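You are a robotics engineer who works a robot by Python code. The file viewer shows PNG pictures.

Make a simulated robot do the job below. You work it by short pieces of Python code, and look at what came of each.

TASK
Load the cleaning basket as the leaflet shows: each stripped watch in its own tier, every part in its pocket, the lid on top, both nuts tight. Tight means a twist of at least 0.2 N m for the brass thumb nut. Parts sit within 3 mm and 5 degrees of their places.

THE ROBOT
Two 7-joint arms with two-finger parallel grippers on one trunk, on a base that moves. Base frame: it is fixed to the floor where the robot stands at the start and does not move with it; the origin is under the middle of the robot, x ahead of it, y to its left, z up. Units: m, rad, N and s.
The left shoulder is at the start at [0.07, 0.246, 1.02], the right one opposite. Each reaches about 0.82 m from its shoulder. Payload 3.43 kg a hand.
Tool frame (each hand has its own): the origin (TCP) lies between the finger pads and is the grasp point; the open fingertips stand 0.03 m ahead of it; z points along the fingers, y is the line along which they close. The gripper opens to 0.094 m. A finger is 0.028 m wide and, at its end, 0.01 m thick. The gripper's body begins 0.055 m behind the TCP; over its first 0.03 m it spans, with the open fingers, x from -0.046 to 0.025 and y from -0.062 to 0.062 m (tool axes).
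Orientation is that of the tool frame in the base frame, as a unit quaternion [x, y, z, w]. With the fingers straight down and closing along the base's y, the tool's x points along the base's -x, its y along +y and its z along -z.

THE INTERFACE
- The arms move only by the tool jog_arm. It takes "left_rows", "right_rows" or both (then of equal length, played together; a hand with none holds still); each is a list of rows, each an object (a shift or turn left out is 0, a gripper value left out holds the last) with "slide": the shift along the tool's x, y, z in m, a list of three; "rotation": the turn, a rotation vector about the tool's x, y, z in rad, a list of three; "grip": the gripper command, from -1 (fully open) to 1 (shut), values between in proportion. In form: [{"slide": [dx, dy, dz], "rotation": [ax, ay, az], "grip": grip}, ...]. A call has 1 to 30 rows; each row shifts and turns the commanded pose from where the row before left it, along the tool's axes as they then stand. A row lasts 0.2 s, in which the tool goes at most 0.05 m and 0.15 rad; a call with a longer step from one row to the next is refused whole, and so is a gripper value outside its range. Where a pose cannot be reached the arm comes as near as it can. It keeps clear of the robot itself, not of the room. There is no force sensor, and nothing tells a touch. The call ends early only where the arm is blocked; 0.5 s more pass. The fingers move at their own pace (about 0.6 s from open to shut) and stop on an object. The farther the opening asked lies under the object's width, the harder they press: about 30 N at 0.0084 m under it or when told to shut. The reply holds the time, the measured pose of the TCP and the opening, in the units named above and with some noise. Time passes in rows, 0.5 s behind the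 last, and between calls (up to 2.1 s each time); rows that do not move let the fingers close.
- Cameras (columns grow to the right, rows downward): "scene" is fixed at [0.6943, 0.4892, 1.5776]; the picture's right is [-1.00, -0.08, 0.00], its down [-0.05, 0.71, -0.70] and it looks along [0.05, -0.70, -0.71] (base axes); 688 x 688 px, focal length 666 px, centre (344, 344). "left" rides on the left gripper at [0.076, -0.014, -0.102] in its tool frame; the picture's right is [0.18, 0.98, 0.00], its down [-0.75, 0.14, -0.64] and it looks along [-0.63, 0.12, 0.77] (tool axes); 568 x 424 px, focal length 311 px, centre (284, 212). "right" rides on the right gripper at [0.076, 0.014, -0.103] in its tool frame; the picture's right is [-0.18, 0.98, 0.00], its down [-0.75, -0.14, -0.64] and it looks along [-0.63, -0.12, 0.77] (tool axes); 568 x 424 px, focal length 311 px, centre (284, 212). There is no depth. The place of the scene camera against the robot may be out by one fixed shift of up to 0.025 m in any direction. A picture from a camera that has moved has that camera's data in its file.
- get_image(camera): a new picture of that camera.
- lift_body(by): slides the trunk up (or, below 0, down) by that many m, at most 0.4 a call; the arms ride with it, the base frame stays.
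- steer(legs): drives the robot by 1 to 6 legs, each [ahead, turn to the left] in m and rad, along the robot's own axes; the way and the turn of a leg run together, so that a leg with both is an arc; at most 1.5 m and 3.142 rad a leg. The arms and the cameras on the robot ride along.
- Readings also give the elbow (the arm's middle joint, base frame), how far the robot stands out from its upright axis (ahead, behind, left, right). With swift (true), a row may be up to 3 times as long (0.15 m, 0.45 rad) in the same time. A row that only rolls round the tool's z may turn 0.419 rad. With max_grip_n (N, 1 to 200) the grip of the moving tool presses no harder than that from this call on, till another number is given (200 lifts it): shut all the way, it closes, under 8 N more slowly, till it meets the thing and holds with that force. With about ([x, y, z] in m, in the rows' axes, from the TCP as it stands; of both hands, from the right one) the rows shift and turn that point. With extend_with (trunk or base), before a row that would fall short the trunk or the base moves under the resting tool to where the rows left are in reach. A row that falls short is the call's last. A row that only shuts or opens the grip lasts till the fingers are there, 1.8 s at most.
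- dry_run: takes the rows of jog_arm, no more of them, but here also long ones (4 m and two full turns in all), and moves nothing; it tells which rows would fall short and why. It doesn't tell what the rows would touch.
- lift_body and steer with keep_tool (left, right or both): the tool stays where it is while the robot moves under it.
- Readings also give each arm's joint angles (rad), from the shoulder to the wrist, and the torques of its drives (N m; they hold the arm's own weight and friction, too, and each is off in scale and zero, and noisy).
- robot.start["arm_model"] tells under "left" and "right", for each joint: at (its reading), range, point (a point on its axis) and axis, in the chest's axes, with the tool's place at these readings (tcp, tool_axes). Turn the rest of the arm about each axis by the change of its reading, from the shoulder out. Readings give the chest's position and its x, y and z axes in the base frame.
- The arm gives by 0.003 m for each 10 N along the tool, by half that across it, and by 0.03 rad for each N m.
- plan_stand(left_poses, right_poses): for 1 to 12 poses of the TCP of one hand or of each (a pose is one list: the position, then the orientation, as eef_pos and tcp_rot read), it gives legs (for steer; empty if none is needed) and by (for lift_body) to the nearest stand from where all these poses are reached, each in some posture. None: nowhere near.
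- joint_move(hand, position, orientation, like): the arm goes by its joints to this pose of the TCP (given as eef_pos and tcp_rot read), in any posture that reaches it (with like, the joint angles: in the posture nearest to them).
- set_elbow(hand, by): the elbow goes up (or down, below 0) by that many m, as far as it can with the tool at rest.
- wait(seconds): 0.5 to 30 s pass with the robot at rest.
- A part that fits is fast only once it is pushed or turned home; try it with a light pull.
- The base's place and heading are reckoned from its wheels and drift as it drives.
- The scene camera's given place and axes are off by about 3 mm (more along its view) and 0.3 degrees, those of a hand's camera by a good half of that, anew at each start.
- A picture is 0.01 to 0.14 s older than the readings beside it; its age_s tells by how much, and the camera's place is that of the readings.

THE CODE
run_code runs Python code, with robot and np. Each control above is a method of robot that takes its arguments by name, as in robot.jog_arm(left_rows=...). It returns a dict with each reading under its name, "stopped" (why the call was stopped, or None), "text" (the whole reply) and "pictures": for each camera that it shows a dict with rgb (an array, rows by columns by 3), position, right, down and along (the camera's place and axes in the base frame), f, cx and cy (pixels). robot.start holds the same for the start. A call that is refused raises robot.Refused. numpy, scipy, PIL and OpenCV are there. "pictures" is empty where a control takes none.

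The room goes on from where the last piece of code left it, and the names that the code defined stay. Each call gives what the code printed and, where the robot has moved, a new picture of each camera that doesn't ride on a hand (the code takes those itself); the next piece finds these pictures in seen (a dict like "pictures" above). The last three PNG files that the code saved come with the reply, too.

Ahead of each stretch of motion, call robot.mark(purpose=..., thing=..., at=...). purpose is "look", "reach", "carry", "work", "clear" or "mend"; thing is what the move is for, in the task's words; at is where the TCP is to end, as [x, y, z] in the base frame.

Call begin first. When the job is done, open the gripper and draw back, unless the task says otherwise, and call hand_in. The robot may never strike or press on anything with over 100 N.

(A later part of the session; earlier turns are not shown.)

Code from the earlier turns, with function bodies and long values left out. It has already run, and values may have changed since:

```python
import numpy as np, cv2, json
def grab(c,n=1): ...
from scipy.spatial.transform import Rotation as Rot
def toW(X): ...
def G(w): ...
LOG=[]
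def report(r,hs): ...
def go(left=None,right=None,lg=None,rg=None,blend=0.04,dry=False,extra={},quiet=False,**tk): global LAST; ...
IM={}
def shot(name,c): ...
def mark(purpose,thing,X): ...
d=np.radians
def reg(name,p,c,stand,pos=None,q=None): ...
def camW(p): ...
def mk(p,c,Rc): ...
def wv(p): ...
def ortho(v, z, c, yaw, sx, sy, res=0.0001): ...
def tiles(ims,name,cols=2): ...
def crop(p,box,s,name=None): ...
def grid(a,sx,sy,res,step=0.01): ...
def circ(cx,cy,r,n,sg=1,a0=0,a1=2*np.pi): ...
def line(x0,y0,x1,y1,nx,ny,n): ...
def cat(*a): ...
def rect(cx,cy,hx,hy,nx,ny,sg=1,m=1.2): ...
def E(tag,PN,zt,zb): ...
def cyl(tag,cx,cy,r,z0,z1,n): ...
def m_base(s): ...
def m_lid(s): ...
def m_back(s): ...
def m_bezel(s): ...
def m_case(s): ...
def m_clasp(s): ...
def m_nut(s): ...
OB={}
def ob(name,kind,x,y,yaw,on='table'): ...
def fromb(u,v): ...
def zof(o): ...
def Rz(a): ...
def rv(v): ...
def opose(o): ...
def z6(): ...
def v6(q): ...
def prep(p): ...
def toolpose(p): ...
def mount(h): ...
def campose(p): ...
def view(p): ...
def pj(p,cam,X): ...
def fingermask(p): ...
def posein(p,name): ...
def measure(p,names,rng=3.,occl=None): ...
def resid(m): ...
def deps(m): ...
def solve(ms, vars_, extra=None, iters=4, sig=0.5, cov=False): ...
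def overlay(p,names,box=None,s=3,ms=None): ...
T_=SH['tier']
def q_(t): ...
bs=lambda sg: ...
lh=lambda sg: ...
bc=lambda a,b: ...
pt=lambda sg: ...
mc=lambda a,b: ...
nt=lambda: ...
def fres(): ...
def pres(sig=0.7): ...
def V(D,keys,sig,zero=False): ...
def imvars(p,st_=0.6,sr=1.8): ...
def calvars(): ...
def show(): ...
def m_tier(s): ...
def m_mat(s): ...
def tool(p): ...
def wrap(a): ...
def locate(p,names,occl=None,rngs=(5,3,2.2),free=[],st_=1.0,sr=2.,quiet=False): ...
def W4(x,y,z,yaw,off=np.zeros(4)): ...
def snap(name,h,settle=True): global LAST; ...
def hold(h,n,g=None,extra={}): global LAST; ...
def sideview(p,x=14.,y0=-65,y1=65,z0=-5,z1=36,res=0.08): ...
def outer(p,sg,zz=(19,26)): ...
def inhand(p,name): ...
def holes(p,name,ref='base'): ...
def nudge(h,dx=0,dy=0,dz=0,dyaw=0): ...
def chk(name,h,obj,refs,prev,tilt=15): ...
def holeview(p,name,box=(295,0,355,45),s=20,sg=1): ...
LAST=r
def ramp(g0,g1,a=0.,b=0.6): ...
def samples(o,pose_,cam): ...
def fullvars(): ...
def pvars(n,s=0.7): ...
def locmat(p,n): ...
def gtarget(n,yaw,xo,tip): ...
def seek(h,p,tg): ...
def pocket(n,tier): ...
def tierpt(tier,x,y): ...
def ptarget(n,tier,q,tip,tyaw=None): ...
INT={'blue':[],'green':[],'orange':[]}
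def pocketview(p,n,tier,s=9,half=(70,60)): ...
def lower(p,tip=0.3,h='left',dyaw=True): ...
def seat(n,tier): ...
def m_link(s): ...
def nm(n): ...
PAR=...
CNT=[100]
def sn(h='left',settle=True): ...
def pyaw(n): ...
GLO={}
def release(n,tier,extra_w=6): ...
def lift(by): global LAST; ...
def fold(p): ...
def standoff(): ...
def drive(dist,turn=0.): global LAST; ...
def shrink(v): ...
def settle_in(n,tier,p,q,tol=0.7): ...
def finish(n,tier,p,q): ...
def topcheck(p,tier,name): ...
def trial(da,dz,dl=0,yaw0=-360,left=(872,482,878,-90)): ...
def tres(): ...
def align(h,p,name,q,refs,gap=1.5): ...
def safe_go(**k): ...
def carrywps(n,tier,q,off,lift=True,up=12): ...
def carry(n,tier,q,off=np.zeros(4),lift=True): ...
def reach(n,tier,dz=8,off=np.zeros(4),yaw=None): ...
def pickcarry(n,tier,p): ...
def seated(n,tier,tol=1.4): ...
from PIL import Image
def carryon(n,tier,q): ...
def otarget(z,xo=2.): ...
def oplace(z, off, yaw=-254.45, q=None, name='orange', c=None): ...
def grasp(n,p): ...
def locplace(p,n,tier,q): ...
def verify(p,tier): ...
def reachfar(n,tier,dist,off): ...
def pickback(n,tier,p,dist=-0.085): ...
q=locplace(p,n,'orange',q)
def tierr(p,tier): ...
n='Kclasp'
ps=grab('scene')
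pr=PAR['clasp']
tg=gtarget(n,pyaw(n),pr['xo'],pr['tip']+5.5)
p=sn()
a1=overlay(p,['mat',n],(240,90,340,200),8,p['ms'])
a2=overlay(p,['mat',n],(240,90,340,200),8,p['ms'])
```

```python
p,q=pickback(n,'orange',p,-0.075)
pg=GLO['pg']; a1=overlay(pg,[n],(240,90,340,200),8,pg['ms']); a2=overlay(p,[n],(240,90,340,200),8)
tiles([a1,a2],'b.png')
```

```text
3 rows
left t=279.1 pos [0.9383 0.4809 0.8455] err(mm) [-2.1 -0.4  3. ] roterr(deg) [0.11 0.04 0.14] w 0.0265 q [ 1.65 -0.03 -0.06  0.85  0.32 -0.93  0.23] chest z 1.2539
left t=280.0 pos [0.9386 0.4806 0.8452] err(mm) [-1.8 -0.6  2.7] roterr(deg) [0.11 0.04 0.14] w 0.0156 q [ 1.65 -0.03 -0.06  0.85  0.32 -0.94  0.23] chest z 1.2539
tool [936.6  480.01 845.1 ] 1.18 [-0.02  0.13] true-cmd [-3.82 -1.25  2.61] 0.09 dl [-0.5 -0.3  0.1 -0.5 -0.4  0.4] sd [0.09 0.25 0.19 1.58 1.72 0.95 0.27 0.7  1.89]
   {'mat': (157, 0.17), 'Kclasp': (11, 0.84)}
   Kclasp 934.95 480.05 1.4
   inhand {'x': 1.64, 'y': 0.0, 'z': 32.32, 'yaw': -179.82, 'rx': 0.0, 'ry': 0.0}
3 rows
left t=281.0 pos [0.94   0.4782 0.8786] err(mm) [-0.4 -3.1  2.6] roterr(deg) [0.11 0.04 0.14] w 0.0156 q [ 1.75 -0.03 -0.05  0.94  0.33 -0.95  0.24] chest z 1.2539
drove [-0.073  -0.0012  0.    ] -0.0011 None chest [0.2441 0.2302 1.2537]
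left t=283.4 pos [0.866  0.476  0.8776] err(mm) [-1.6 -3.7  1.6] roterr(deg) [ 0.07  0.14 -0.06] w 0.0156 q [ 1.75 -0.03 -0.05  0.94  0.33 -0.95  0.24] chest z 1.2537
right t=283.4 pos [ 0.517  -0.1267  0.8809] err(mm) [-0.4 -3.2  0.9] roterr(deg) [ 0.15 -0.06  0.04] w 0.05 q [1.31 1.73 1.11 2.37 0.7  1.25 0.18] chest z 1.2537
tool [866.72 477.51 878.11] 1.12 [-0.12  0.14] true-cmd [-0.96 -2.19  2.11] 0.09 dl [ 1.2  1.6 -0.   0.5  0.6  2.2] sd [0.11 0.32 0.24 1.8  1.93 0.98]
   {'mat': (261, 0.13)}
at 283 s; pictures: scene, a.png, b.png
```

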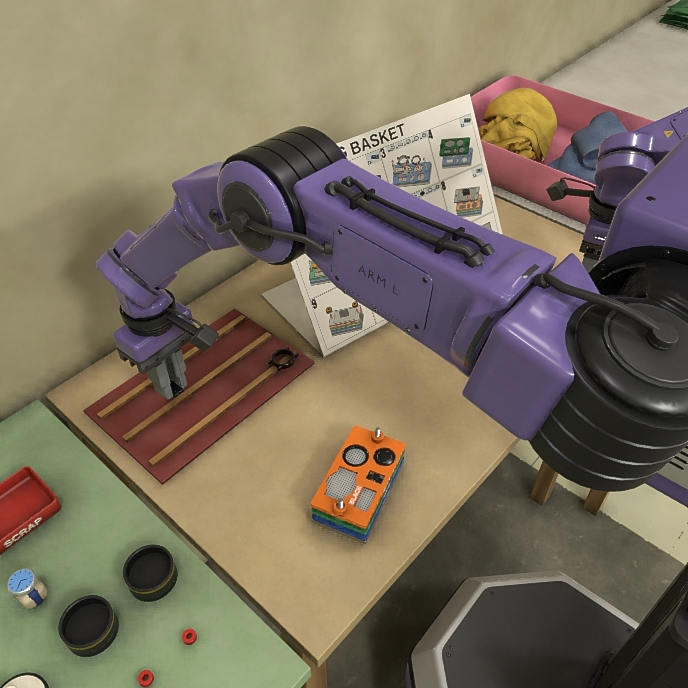

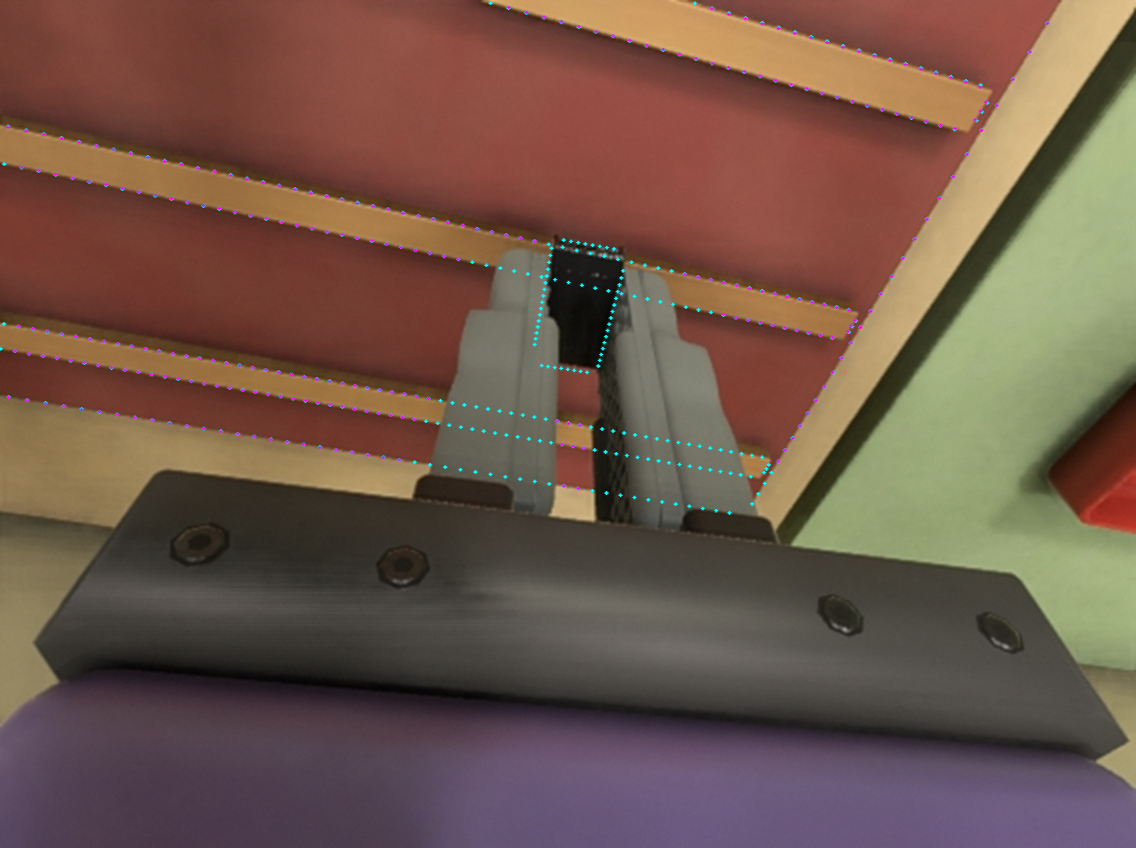

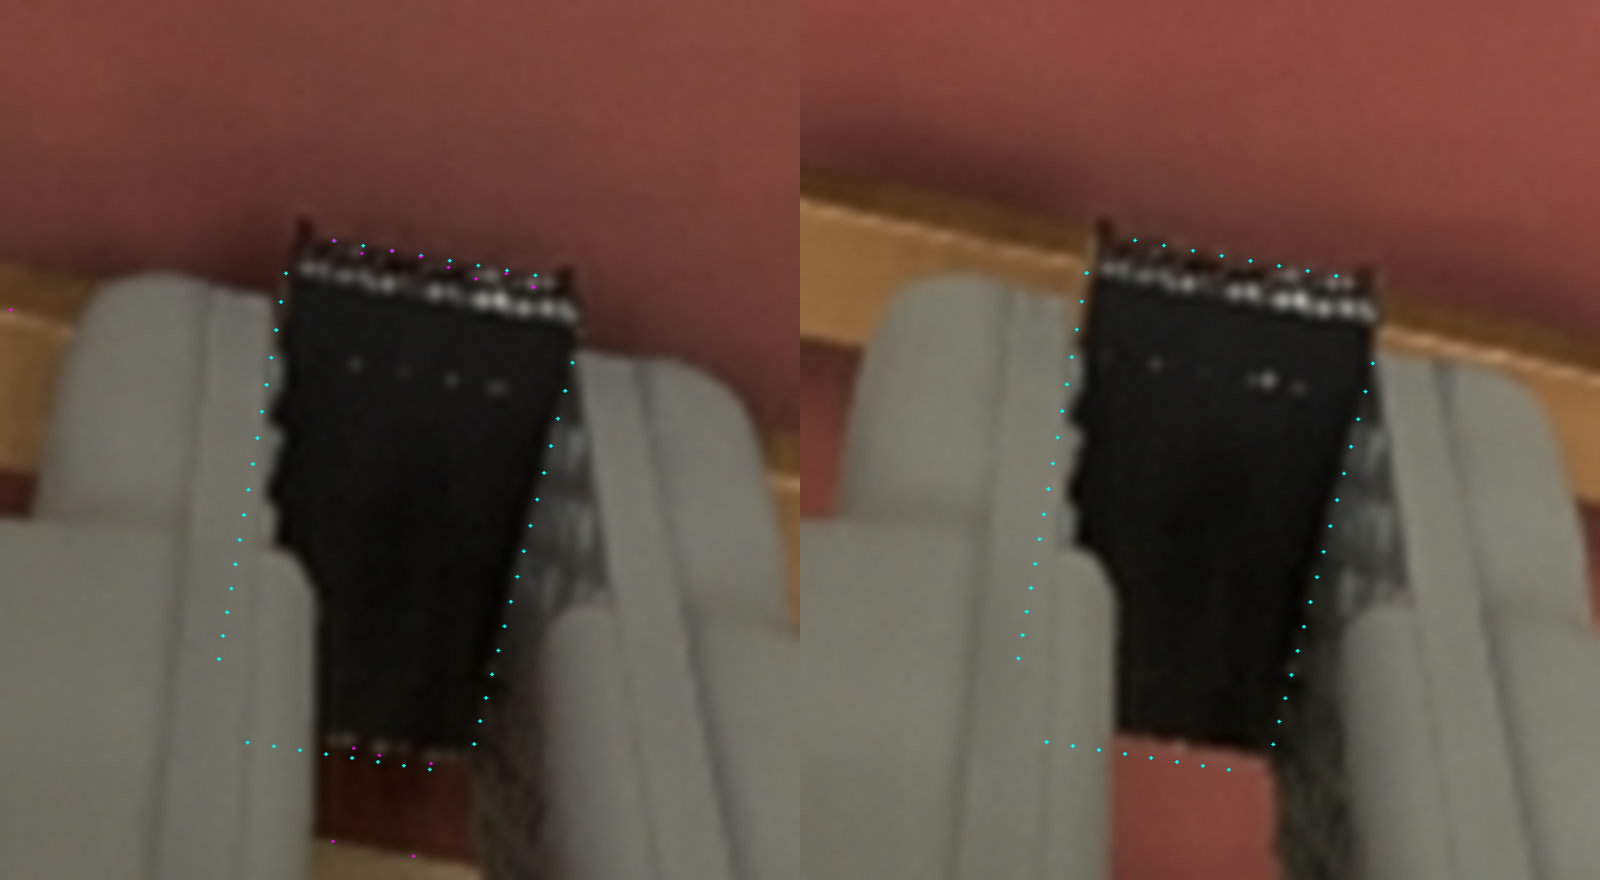

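```python
fold(p); q['x']=2.55; q['y']=0.; q['yaw']=-180.
_locplace=locplace
def locplace(p,n,tier,q):
    if n!='Kclasp': return _locplace(p,n,tier,q)
    p['held']={n:dict(q)}; p['skip']={tier:[OB[k]['kind'] for k in INT[tier]]}
    locate(p,[tier],occl=[tier,n,'base']+INT[tier],rngs=(8,5,3,2.2),st_=1.8)
    t,R=posein(p,n); X,yw=pocket(n,tier); e=t-X; ey=wrap(np.degrees(np.arctan2(R[1,0],R[0,0]))-yw); ey=(ey+90)%180-90
    tt=tool(p)[0]; p['e']=np.r_[e[:2],tt[2]-30-X[2],ey]
    print('   part-pocket',e.round(2),'tier frame',tierr(p,tier).round(2),'yaw',round(ey,2),'tips over tier',round(tt[2]-30-X[2],2)); return q
OFFB=np.array([-.0018,-.0022,.0015,.001])
p,q=carryon(n,'orange',q)
```

```text
stand {'x': np.float64(0.03), 'y': np.float64(0.66), 'rz': 1.66}
16 rows
left t=287.0 pos [0.5395 0.4346 0.8844] err(mm) [-1.9 -4.7  4.4] roterr(deg) [ 0.11 -0.04  0.02] w 0.0156 q [ 2.25 -0.2   0.1   2.37 -0.39  0.17 -0.78] chest z 1.2527
tool [540.26 435.55 884.28] -74.66 [ 0.01 -0.01] true-cmd [-1.14 -3.75  4.25] 0.1 dl [ 0.5  0.1 -1.   0.1 -0.3 -1. ] sd [0.17 0.13 0.33 1.96 1.97 1.69]
   {'orange': (71, 0.26)}
   part-pocket [ 0.66 -1.55  6.53] tier frame [-1.67 -0.23] yaw 0.04 tips over tier 8.85
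at 288 s; pictures: scene, b.png
```

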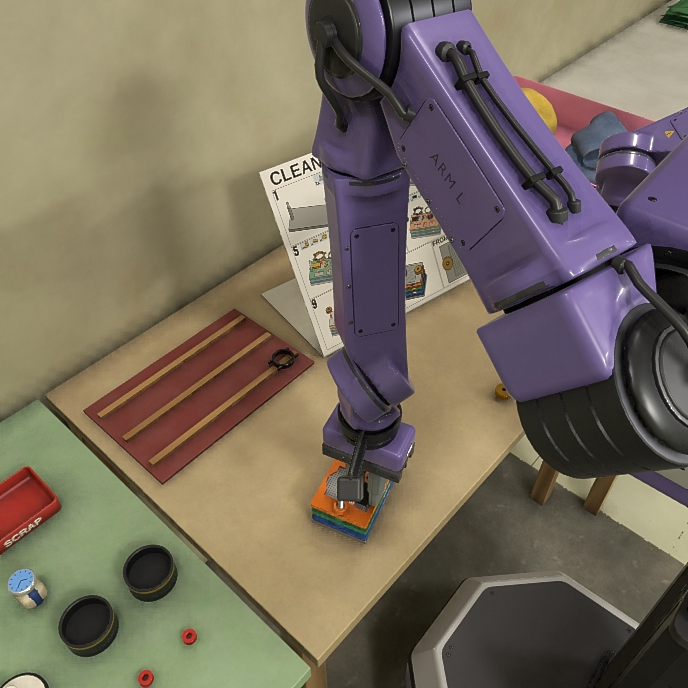

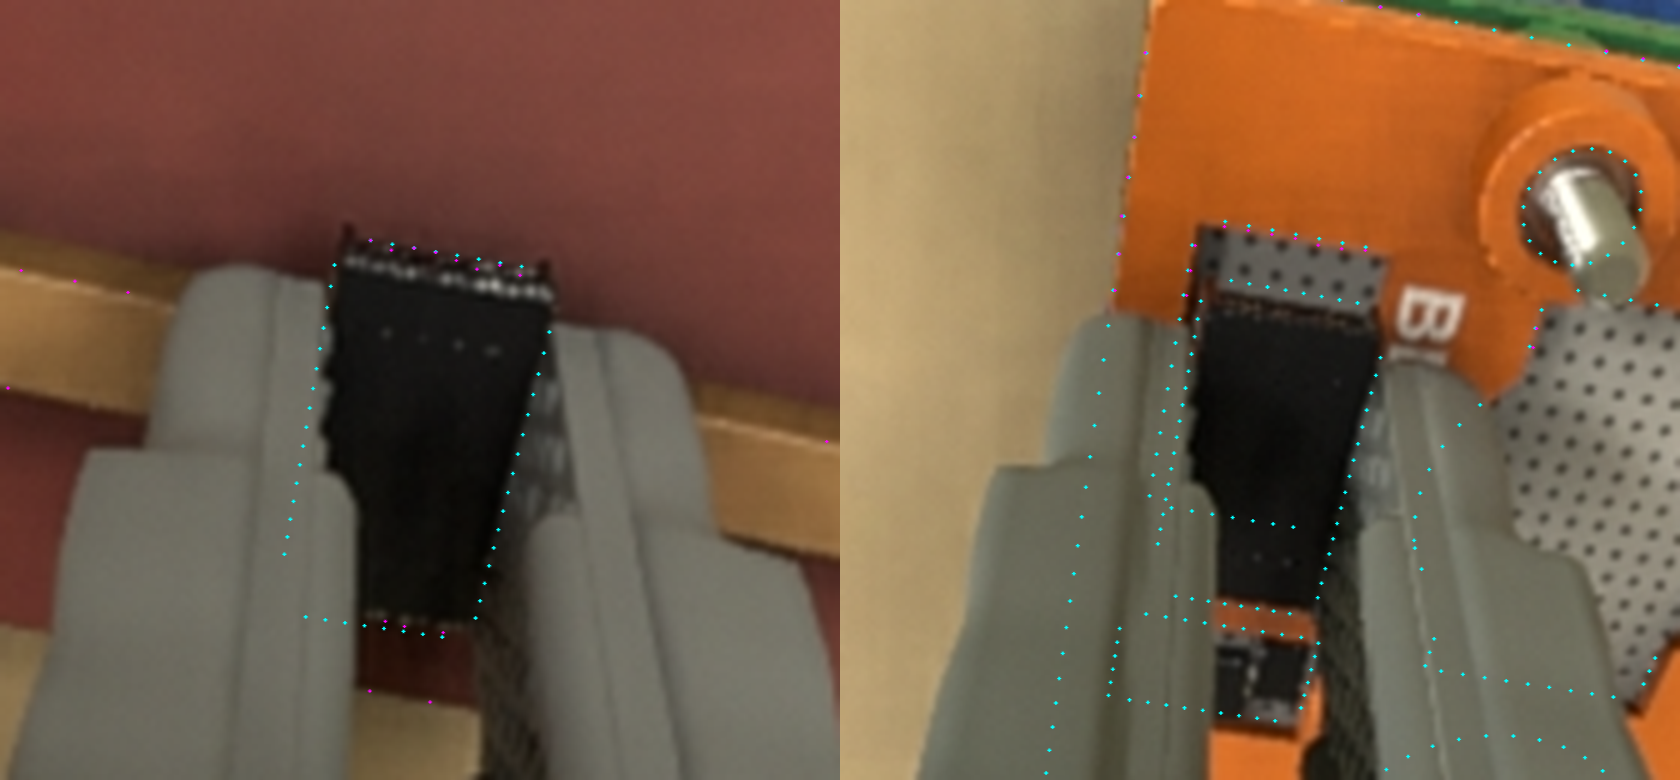

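```python
go(left=[nudge('left',-0.6,1.6,-2.4),nudge('left',-0.6,1.6,-5.3)],acc=0.04,blend=0.001)
p=sn(); q=locplace(p,n,'orange',q); Image.fromarray(pocketview(p,n,'orange',7,(60,70))).save('a.png')
```

```text
4 rows
left t=288.6 pos [0.539  0.4382 0.8785] err(mm) [-1.8 -2.7  3.8] roterr(deg) [0.15 0.07 0.02] w 0.0156 q [ 2.22 -0.21  0.09  2.36 -0.39  0.18 -0.79] chest z 1.2527
tool [540.77 437.53 876.42] -74.6 [0.04 0.14] true-cmd [-0.03 -3.38  1.68] 0.16 dl [ 1.6 -1.4 -2.6  0.1  0.4  0. ] sd [0.18 0.13 0.35 1.97 1.98 1.76]
   {'orange': (58, 0.15)}
   part-pocket [ 1.18  0.5  -1.33] tier frame [ 0.17 -1.27] yaw 0.1 tips over tier 0.98
at 289 s; pictures: scene, a.png
```

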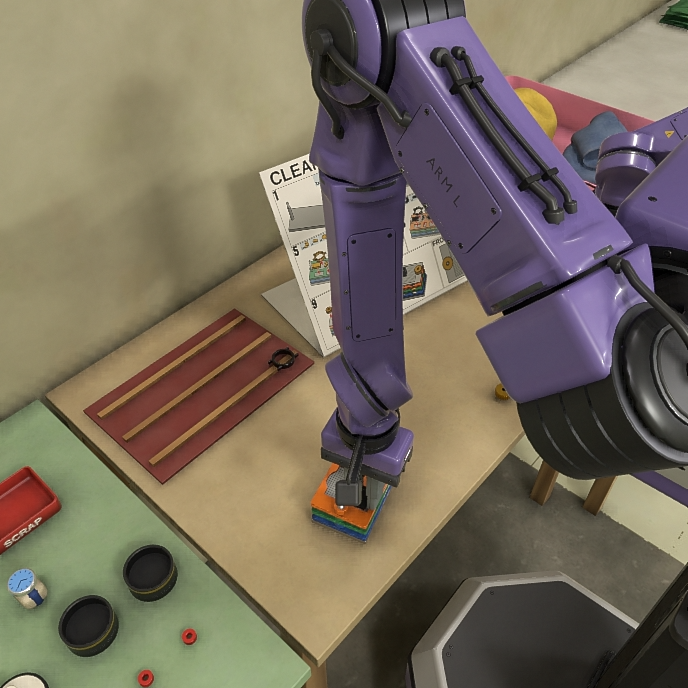

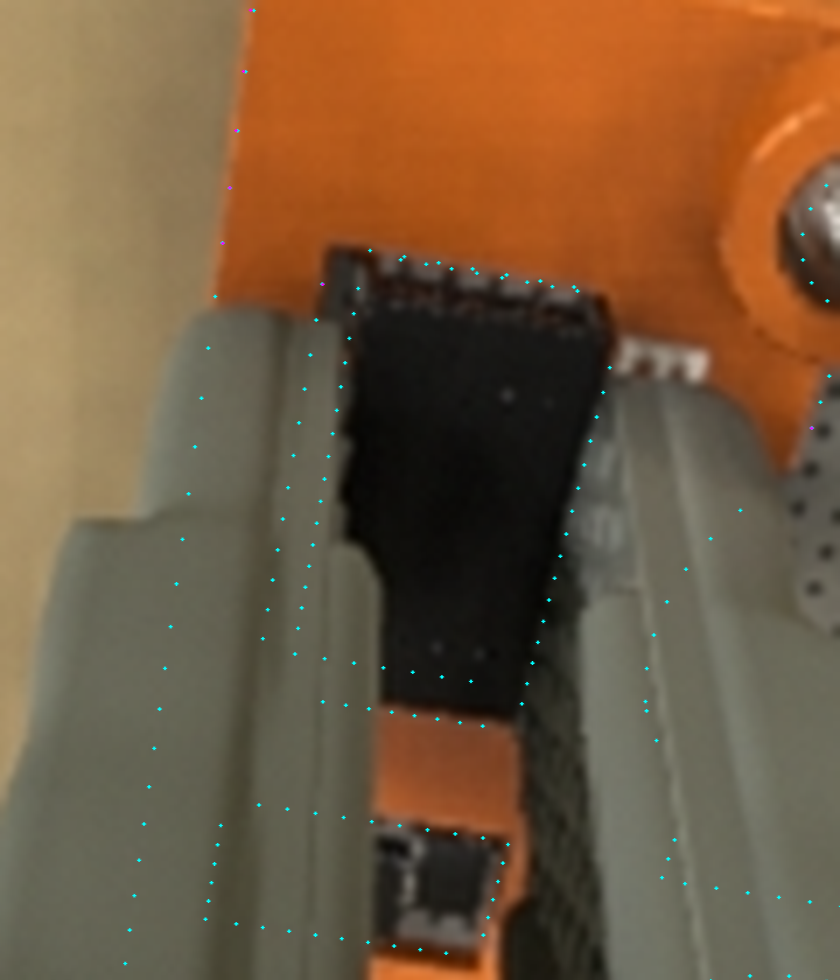

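```python
print(np.round(LAST['left_joint torques'],2), np.round(LOG[-2][0]['left_joint torques'],2))
a1=overlay(p,['orange'],(190,0,450,260),4,p['ms'])
Image.fromarray(a1).save('a.png')
for m in p['ms']:
    r=resid(m)
    for tg_ in np.unique(m['tags']): print(tg_,(m['tags']==tg_).sum(),np.round(r[m['tags']==tg_],1))
crop(p,(250,95,330,175),12,'b.png')
```

```text
[11.24  1.18 -0.54  0.49  0.14  0.09 -0.01] [11.46  0.39 -0.21  0.34  0.12 -0.07  0.04]
case 18 [ 0.5  0.8  0.7  0.1  0.1  0.   0.1  0.4  0.1 -0.8 -0.6 -0.7 -0.5 -0.7 -0.   0.2  0.1  0. ]
clasp 1 [-0.1]
out 39 [ 0.1 -0.  -0.2 -0.3 -0.5 -0.1 -0.  -0.1 -0.1 -0.1 -0.1 -0.1 -0.1 -0.1 -0.   0.2  0.2  0.2  0.2  0.3  0.5  0.5  0.5  0.5  0.   0.3 -0.   0.1 -0.   0.1 -0.
 -0.  -0.2 -0.3 -0.1 -0.4 -0.5 -0.3 -0.6]
at 289 s; pictures: a.png, b.png
```

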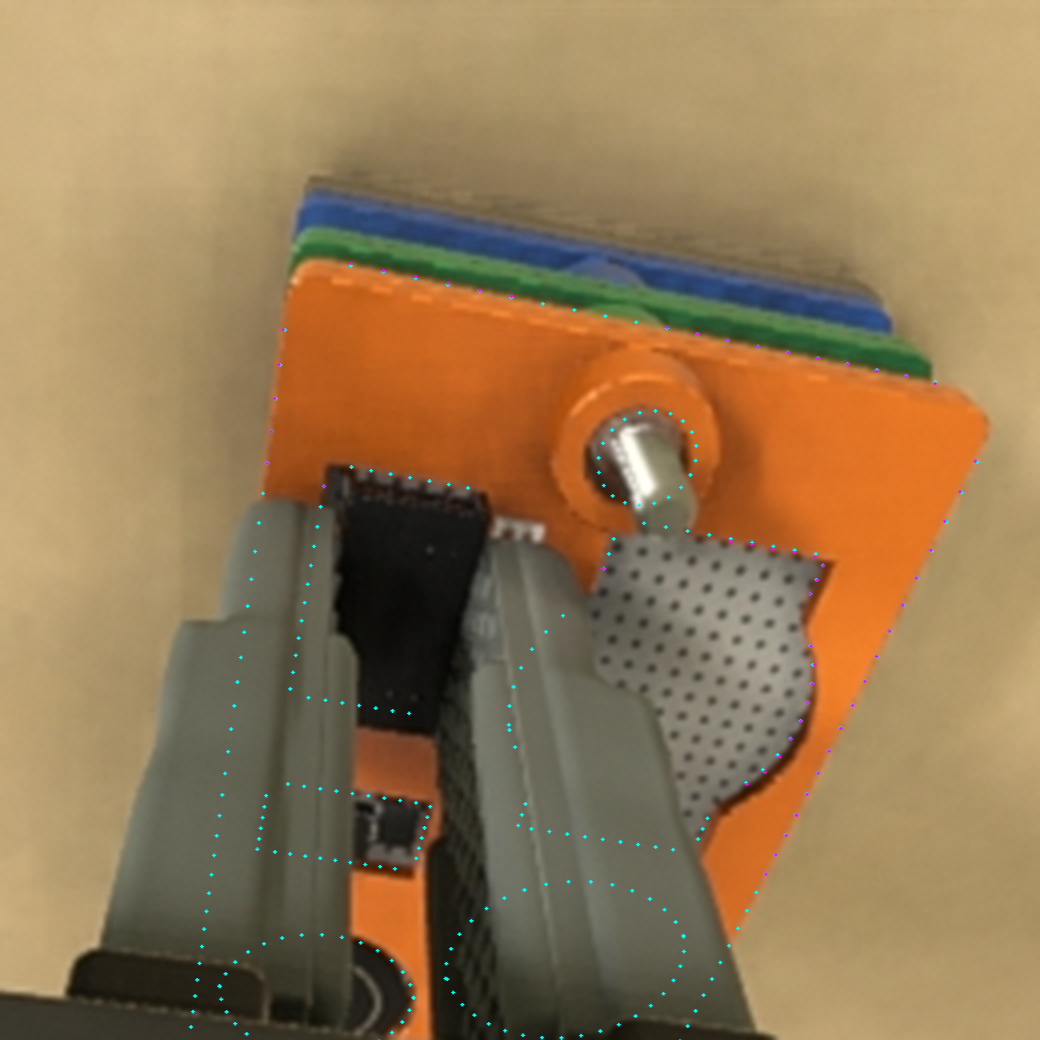

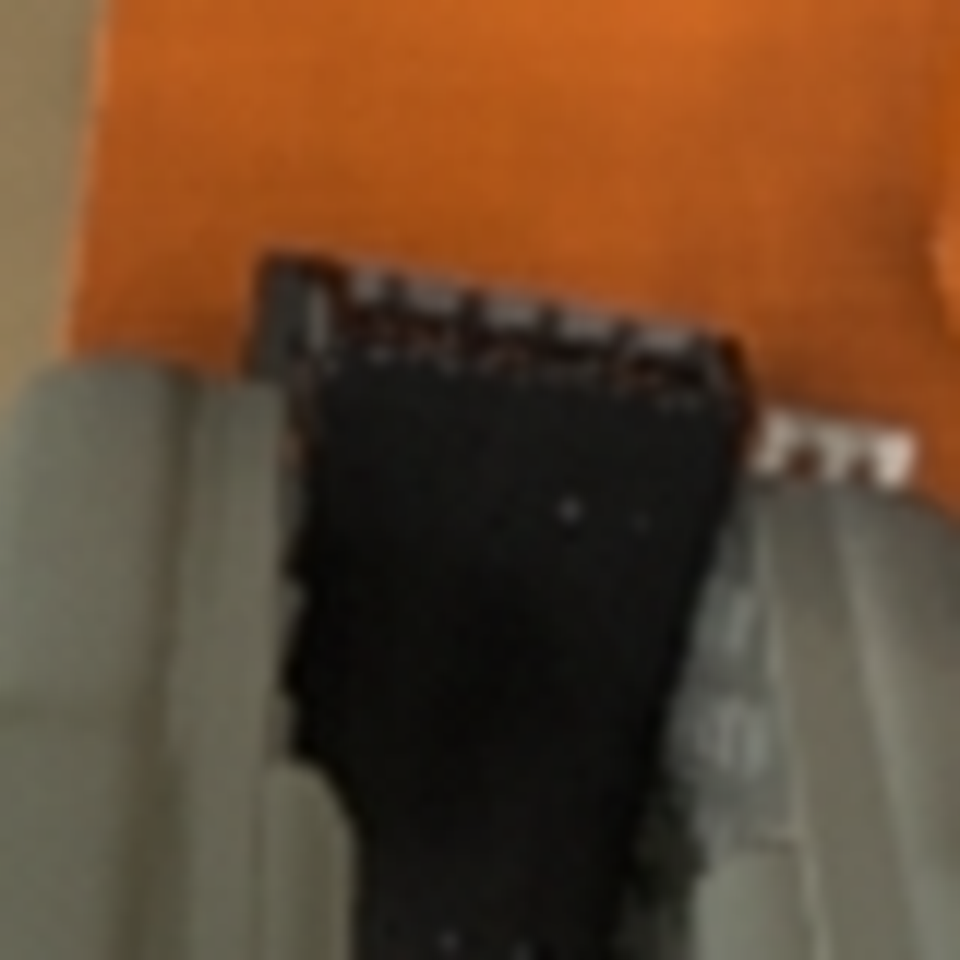

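```python
for z0 in (-0.8,):
    p['dl'].update(x=0.5,y=0.,z=z0,rx=0.,ry=0.,rz=0.)
    for rng in (4,3,2.2):
        ms=measure(p,['orange'],rng,['orange',n]+INT['orange'])
        vs=V(p['dl'],'xy',2.,True)+[(p['dl'],'z',z0,0.2)]+V(p['dl'],['rx','ry','rz'],3.,True); solve(ms,vs,iters=2,sig=0.8)
    t,R=posein(p,n); X,yw=pocket(n,'orange'); p['e'][:2]=(t-X)[:2]
    print(p['dl'],(t-X).round(2),tierr(p,'orange'))
    for m in ms:
        r=resid(m)
        for tg_ in np.unique(m['tags']): print(tg_,(m['tags']==tg_).sum(),np.round(r[m['tags']==tg_],1))
Image.fromarray(overlay(p,['orange',n],(230,40,450,240),5,ms)).save('a.png')
```

```text
{'x': 0.5736552734327505, 'y': -1.2616257970540583, 'z': -0.829828731964274, 'rx': 0.3842853190978666, 'ry': 1.0127709864567163, 'rz': 0.6167320473477026} [0.18 0.68 0.45] [ 0.6073 -0.3476]
case 20 [ 1.1  1.1  0.8  0.1 -0.4 -0.1  0.3  0.2 -0.5 -1.4 -1.1 -1.3 -1.  -1.  -1.4 -0.2  0.1 -0.2  1.   1.5]
clasp 1 [1.9]
hb 14 [ 0.3  1.1 -1.3 -0.9  1.1  2.1 -0.6  1.4  0.6  0.4 -1.5 -2.2 -2.  -0.8]
out 41 [-2.1 -2.2 -2.2 -0.1 -0.1 -0.3 -0.3 -0.3 -0.3 -0.2 -0.2 -0.  -0.   0.   0.   0.1  0.2  0.3  0.3  0.3  0.5  0.6  0.   0.2 -0.   0.1  0.1  0.1  0.   0.  -0.2
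  0.2 -0.2 -0.2 -0.3 -0.1 -0.2 -0.2 -0.2 -0.3 -0.3]
at 289 s; pictures: a.png
```

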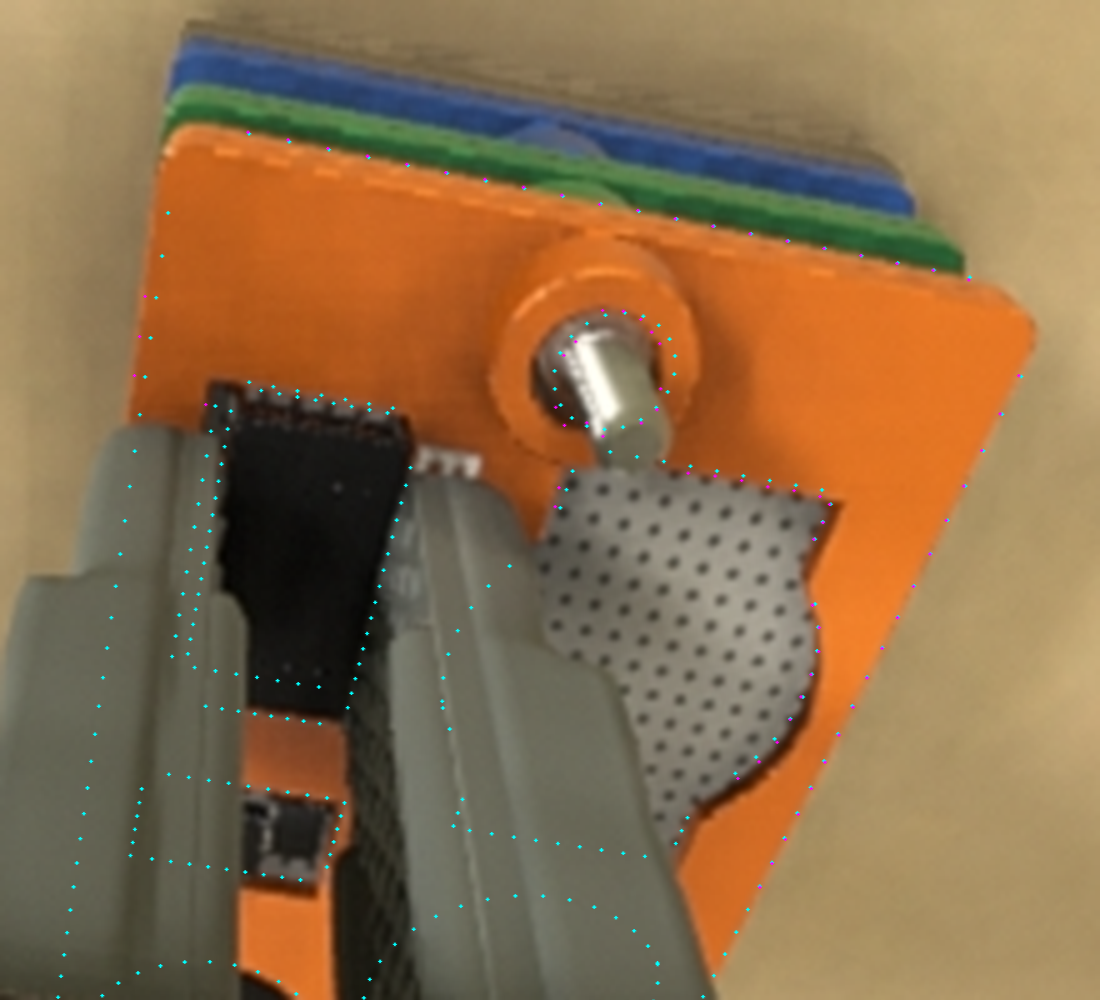

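```python
def fitfree(p,name='orange',occ=()):
    pp=dict(p); pp['dl']=z6(); pp['held']=dict(p.get('held',{})); q6=inhand(pp,name)
    t,R=toolpose(pp); M=R.T@opose(OB[name])[1]@(np.diag([1.,-1,-1])@Rz(d(q6['yaw']))).T; rvv=Rot.from_matrix(M).as_rotvec()*1000; q6['rx'],q6['ry']=rvv[:2]
    pp['held'][name]=q6
    for rng in (6,4,3,2.2):
        ms=measure(pp,[name],rng,[name]+list(occ))
        sd=solve(ms,V(q6,'xyz',3.)+V(q6,['yaw'],1)+V(q6,['rx','ry'],60),iters=3,sig=0.8)
    t,R=posein(pp,name); Rl=Rz(-d(OB[name]['yaw']))@R
    print('pos',t.round(2),'roll,pitch deg',np.degrees(Rot.from_matrix(Rl).as_rotvec()).round(2),'sd',sd.round(2),[round(float(np.median(np.abs(resid(m)))),2) for m in ms])
    return pp,ms
pp,ms=fitfree(p,occ=[n]+INT['orange'])
pprev=IM[f'I{CNT[0]-1}']; pp0,ms0=fitfree(pprev,occ=[n]+INT['orange'])
t,R=posein(pp,'orange'); tc,Rc=posein(pp,n); print('clasp in tier',(R.T@(tc-t)-[T_['clx'],T_['cly'],T_['t']]).round(2))
Image.fromarray(overlay(pp,['orange',n],(230,40,450,240),5,ms)).save('a.png')
s1=grab('scene'); tiles([np.array(crop(ps,(300,470,400,550),8)),np.array(crop(s1,(300,470,400,550),8))],'b.png')
```

```text
pos [568.15 414.71 841.04] roll,pitch deg [-2.6   0.22  0.37] sd [0.14 0.26 0.65 0.2  8.84 8.62] [0.16]
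pos [568.75 413.59 841.24] roll,pitch deg [0.98 0.12 0.16] sd [0.14 0.25 0.66 0.2  9.26 8.74] [0.2]
clasp in tier [ 0.69 -1.37  1.16]
at 289 s; pictures: a.png, b.png
```

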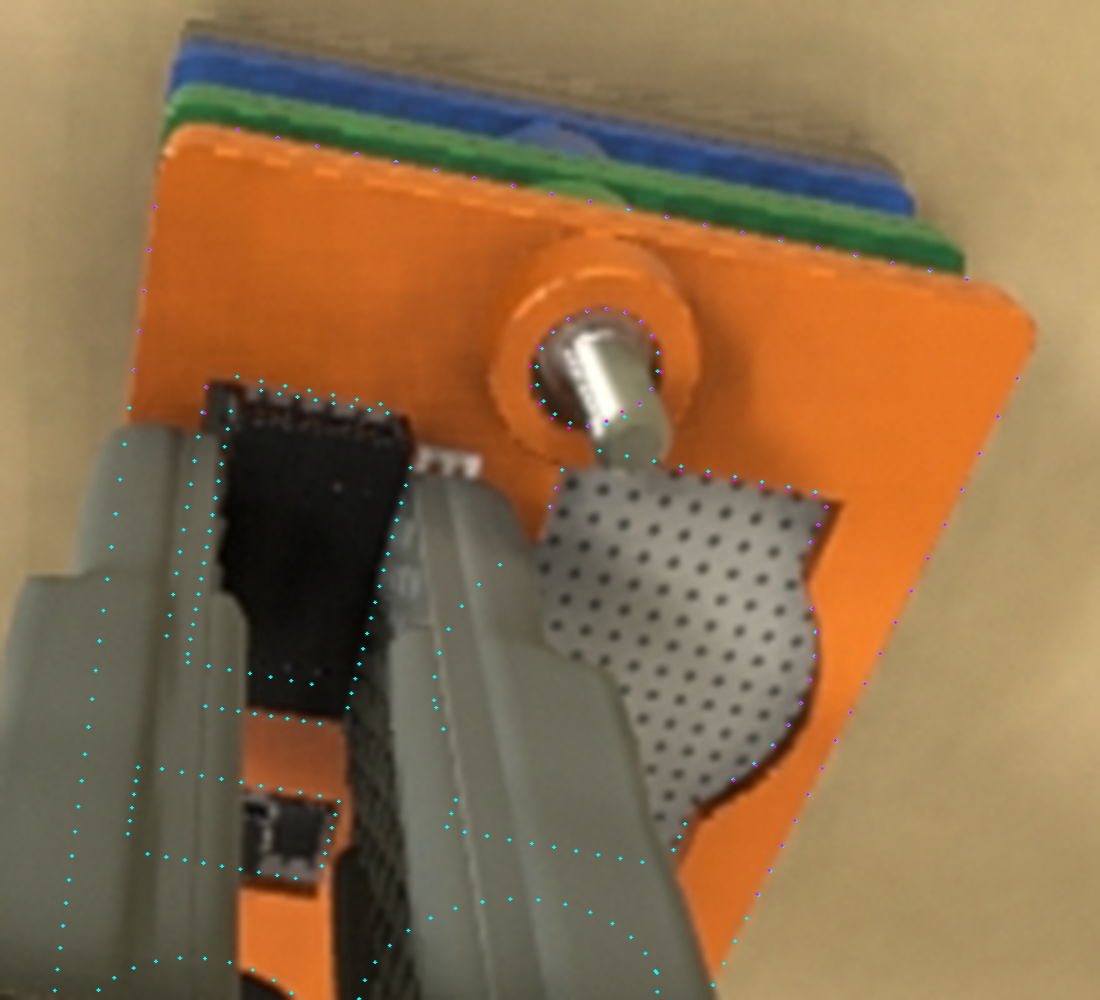

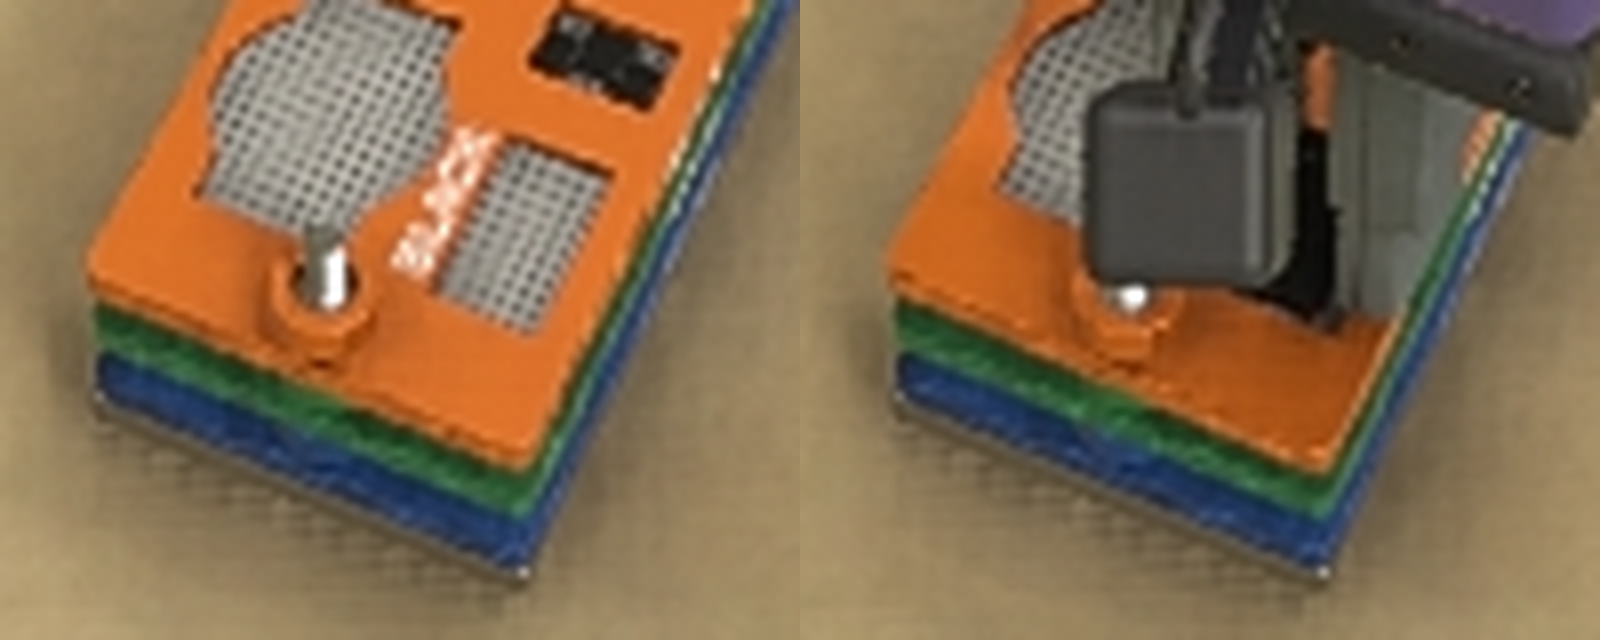

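```python
OB['orange']['dz']=40.1
for k in INT['orange']: OB[k]['dz']=OB['orange']['dz']+T_['f']
go(left=[nudge('left',-0.7,-0.4,0.7)],acc=0.04)
p=sn(); q=locplace(p,n,'orange',q)
pp,ms=fitfree(p,occ=[n]+INT['orange'])
t,R=posein(pp,'orange'); tc,Rc=posein(pp,n); print('clasp in tier',(R.T@(tc-t)-[T_['clx'],T_['cly'],T_['t']]).round(2))
Image.fromarray(overlay(pp,['orange',n],(230,40,450,240),5,ms)).save('a.png')
```

```text
2 rows
left t=289.6 pos [0.539  0.4382 0.8786] err(mm) [-1.1 -2.3  3.2] roterr(deg) [ 0.11 -0.04  0.02] w 0.0156 q [ 2.22 -0.21  0.09  2.36 -0.39  0.18 -0.79] chest z 1.2527
tool [540.87 437.53 877.07] -74.59 [0.04 0.14] true-cmd [ 0.77 -2.97  1.63] 0.17 dl [ 1.6 -1.4 -2.   0.1  0.3  0.1] sd [0.18 0.13 0.34 1.97 1.98 1.75]
   {'orange': (58, 0.17)}
   part-pocket [ 1.29  0.5  -1.38] tier frame [ 0.14 -1.38] yaw 0.11 tips over tier 0.93
pos [568.04 414.7  841.28] roll,pitch deg [-2.23  0.18  0.26] sd [0.15 0.26 0.65 0.2  8.69 8.95] [0.18]
clasp in tier [ 0.59 -1.4   0.81]
at 290 s; pictures: scene, a.png
```

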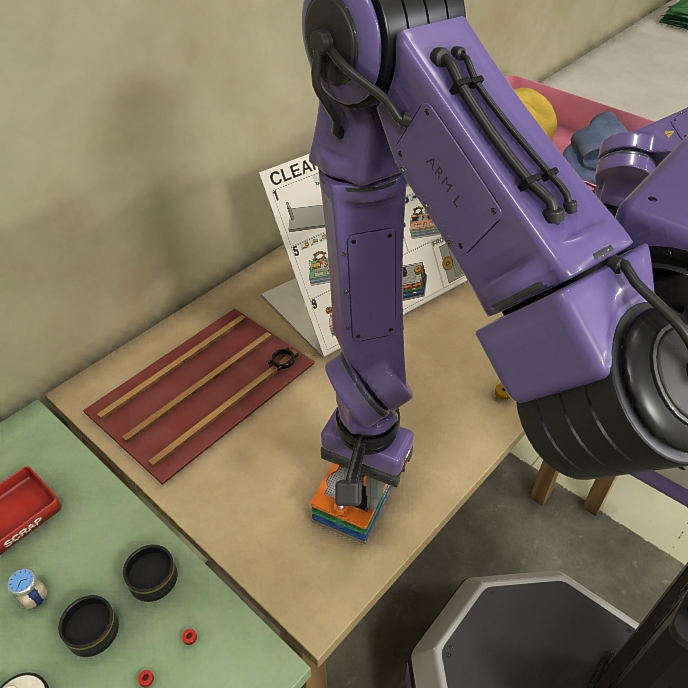

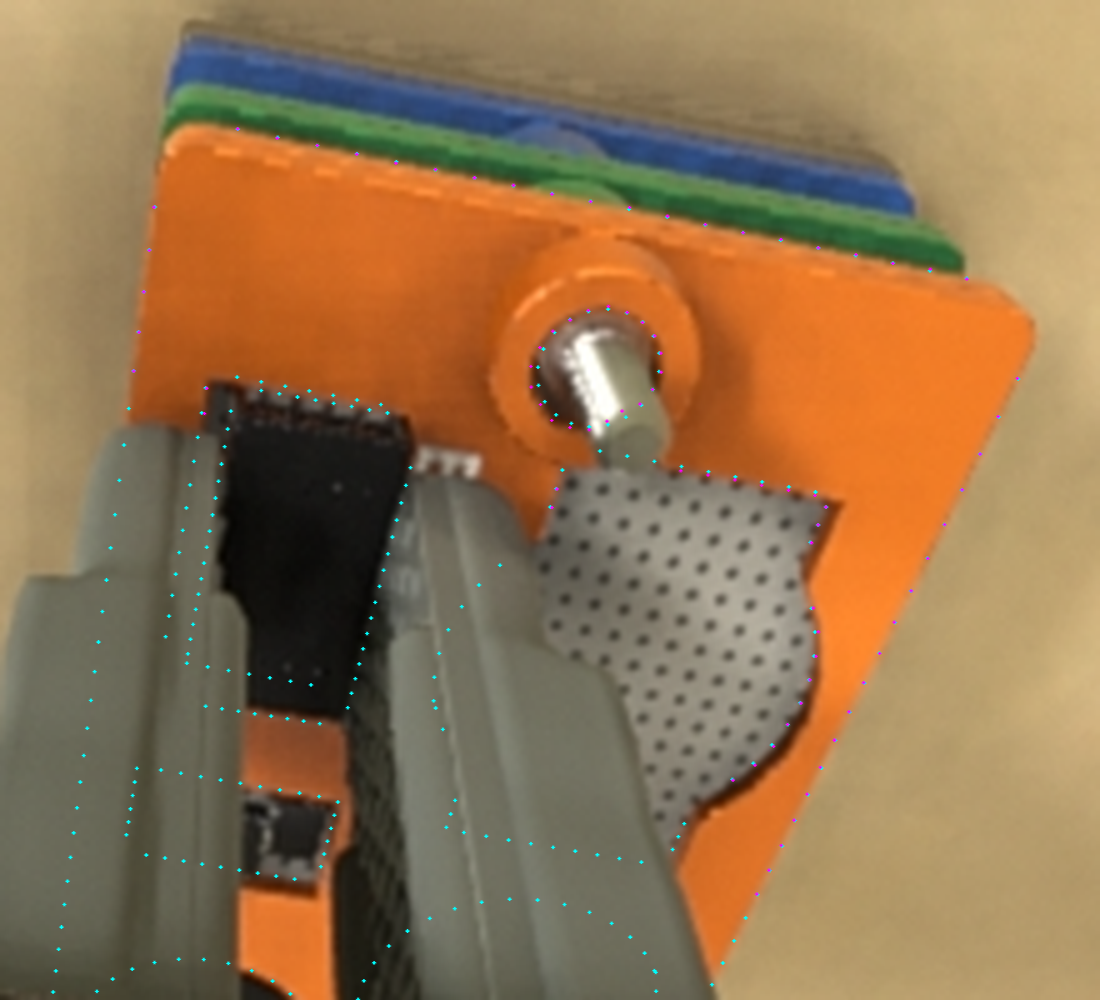

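```python
def look2():
    global p,q,pp
    p=sn(); q=locplace(p,n,'orange',q)
    pp,ms=fitfree(p,occ=[n]+INT['orange'])
    t,R=posein(pp,'orange'); tc,Rc=posein(pp,n); print('clasp in tier',(R.T@(tc-t)-[T_['clx'],T_['cly'],T_['t']]).round(2))
    Image.fromarray(overlay(pp,['orange',n],(230,40,450,240),5,ms)).save('a.png')
go(left=[nudge('left',-0.4,-0.2,0.5)],acc=0.04)
look2()
```

```text
2 rows
left t=290.7 pos [0.5385 0.4367 0.877 ] err(mm) [-1.2 -3.6  1.1] roterr(deg) [ 0.11 -0.04  0.02] w 0.0156 q [ 2.22 -0.21  0.09  2.36 -0.39  0.19 -0.79] chest z 1.2526
tool [539.25 437.29 878.64] -74.65 [0.06 0.  ] true-cmd [-0.45 -3.01  2.7 ] 0.11 dl [ 0.8 -0.6  1.   0.1 -0.3 -0.6] sd [0.2  0.13 0.36 1.97 1.98 1.71]
   {'orange': (58, 0.21)}
   part-pocket [-0.32  0.19  0.19] tier frame [0.27 0.26] yaw 0.05 tips over tier 2.5
pos [568.16 414.27 840.47] roll,pitch deg [ 0.8   0.36 -0.02] sd [0.15 0.26 0.65 0.19 7.88 8.47] [0.19]
clasp in tier [ 0.07  0.13 -0.82]
at 291 s; pictures: scene, a.png
```

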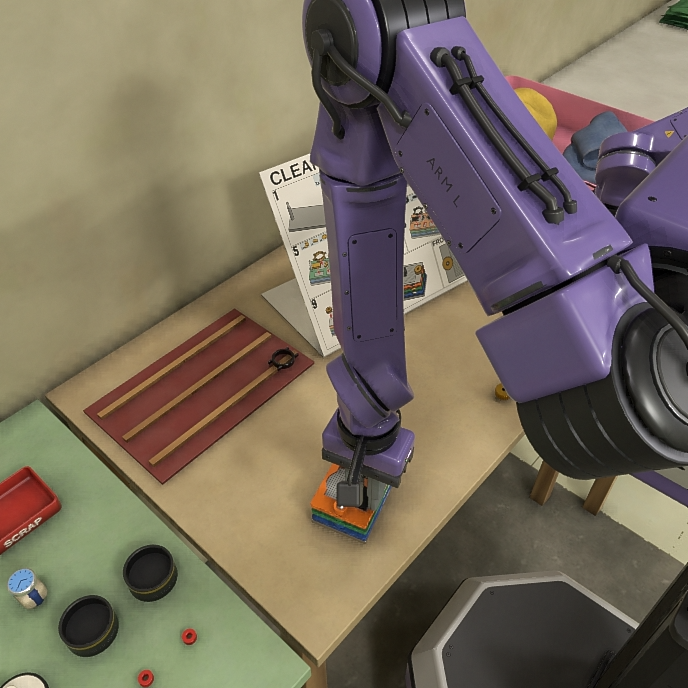

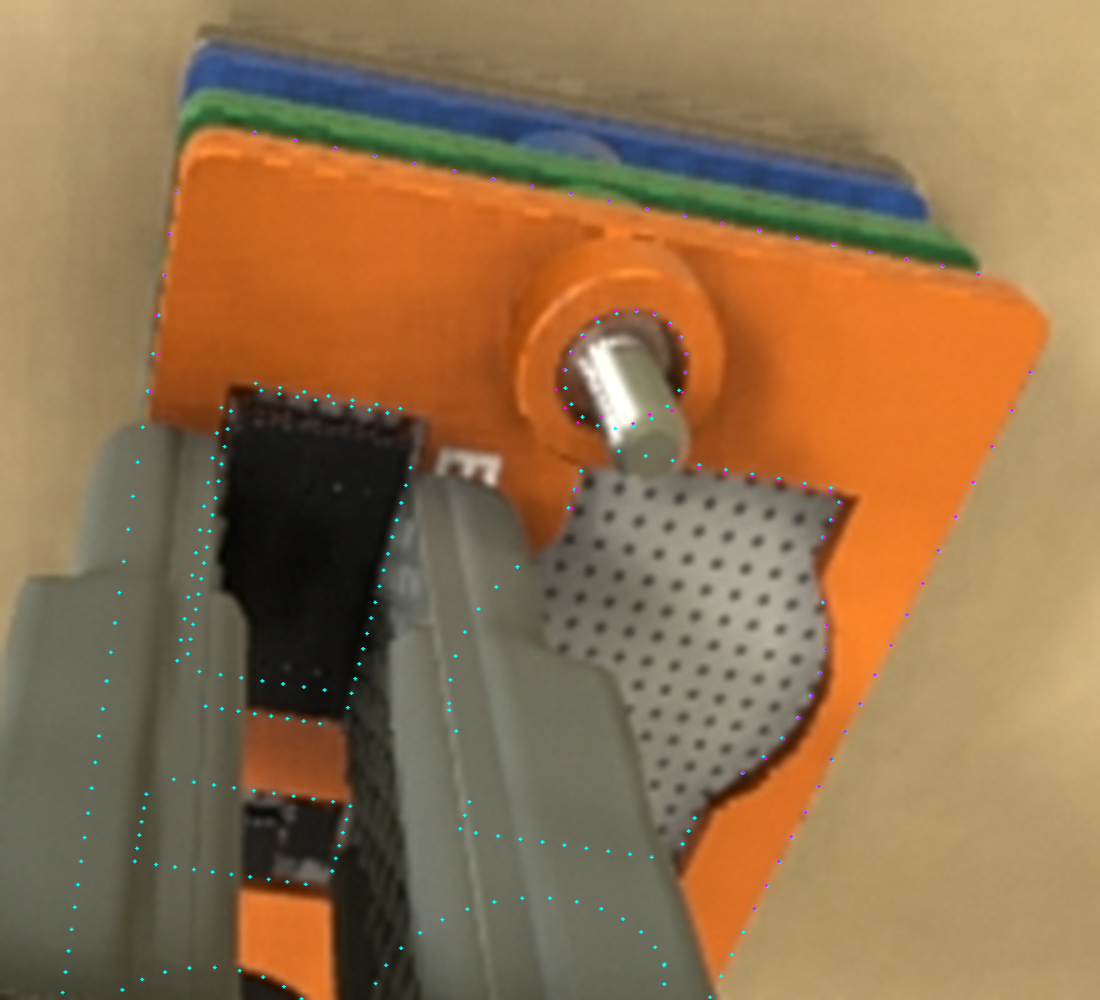

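```python
a1=pocketview(p,n,'orange',5,(84,78))
p=release(n,'orange'); tiles([a1,pocketview(p,n,'orange',5,(84,78))],'a.png')
pp,ms=fitfree(p,occ=INT['orange'])
```

```text
left t=291.9 pos [0.5384 0.4367 0.8769] err(mm) [-1.3 -3.6  1. ] roterr(deg) [0.   0.   0.02] w 0.0218 q [ 2.22 -0.21  0.09  2.36 -0.39  0.19 -0.79] chest z 1.2527
tool [539.51 437.1  878.27] -74.66 [0.06 0.02] true-cmd [-0.19 -3.2   2.33] 0.1 dl [ 1.  -0.7  0.6  0.3 -0.3 -0.7] sd [0.21 0.13 0.37 1.95 1.96 1.7  0.83 0.41 1.   1.   0.24 0.29 1.46 0.16 0.25 0.71]
   {'orange': (54, 0.21), 'Kback': (6, 0.21), 'Klink': (26, 0.18), 'Kclasp': (33, 0.28)}
   Kback in tier frame [-0.38 -0.14] 0.0
   Kbezel in tier frame [ 0.22 -0.16] 0.0
   Klink in tier frame [-1.27  0.09] 0.2
   Kclasp in tier frame [0.51 0.18] 0.3
pos [567.71 414.38 841.98] roll,pitch deg [ 2.09  1.02 -0.33] sd [ 0.23  0.36  1.31  0.34 23.61 13.64] [0.17]
at 292 s; pictures: scene, a.png
```

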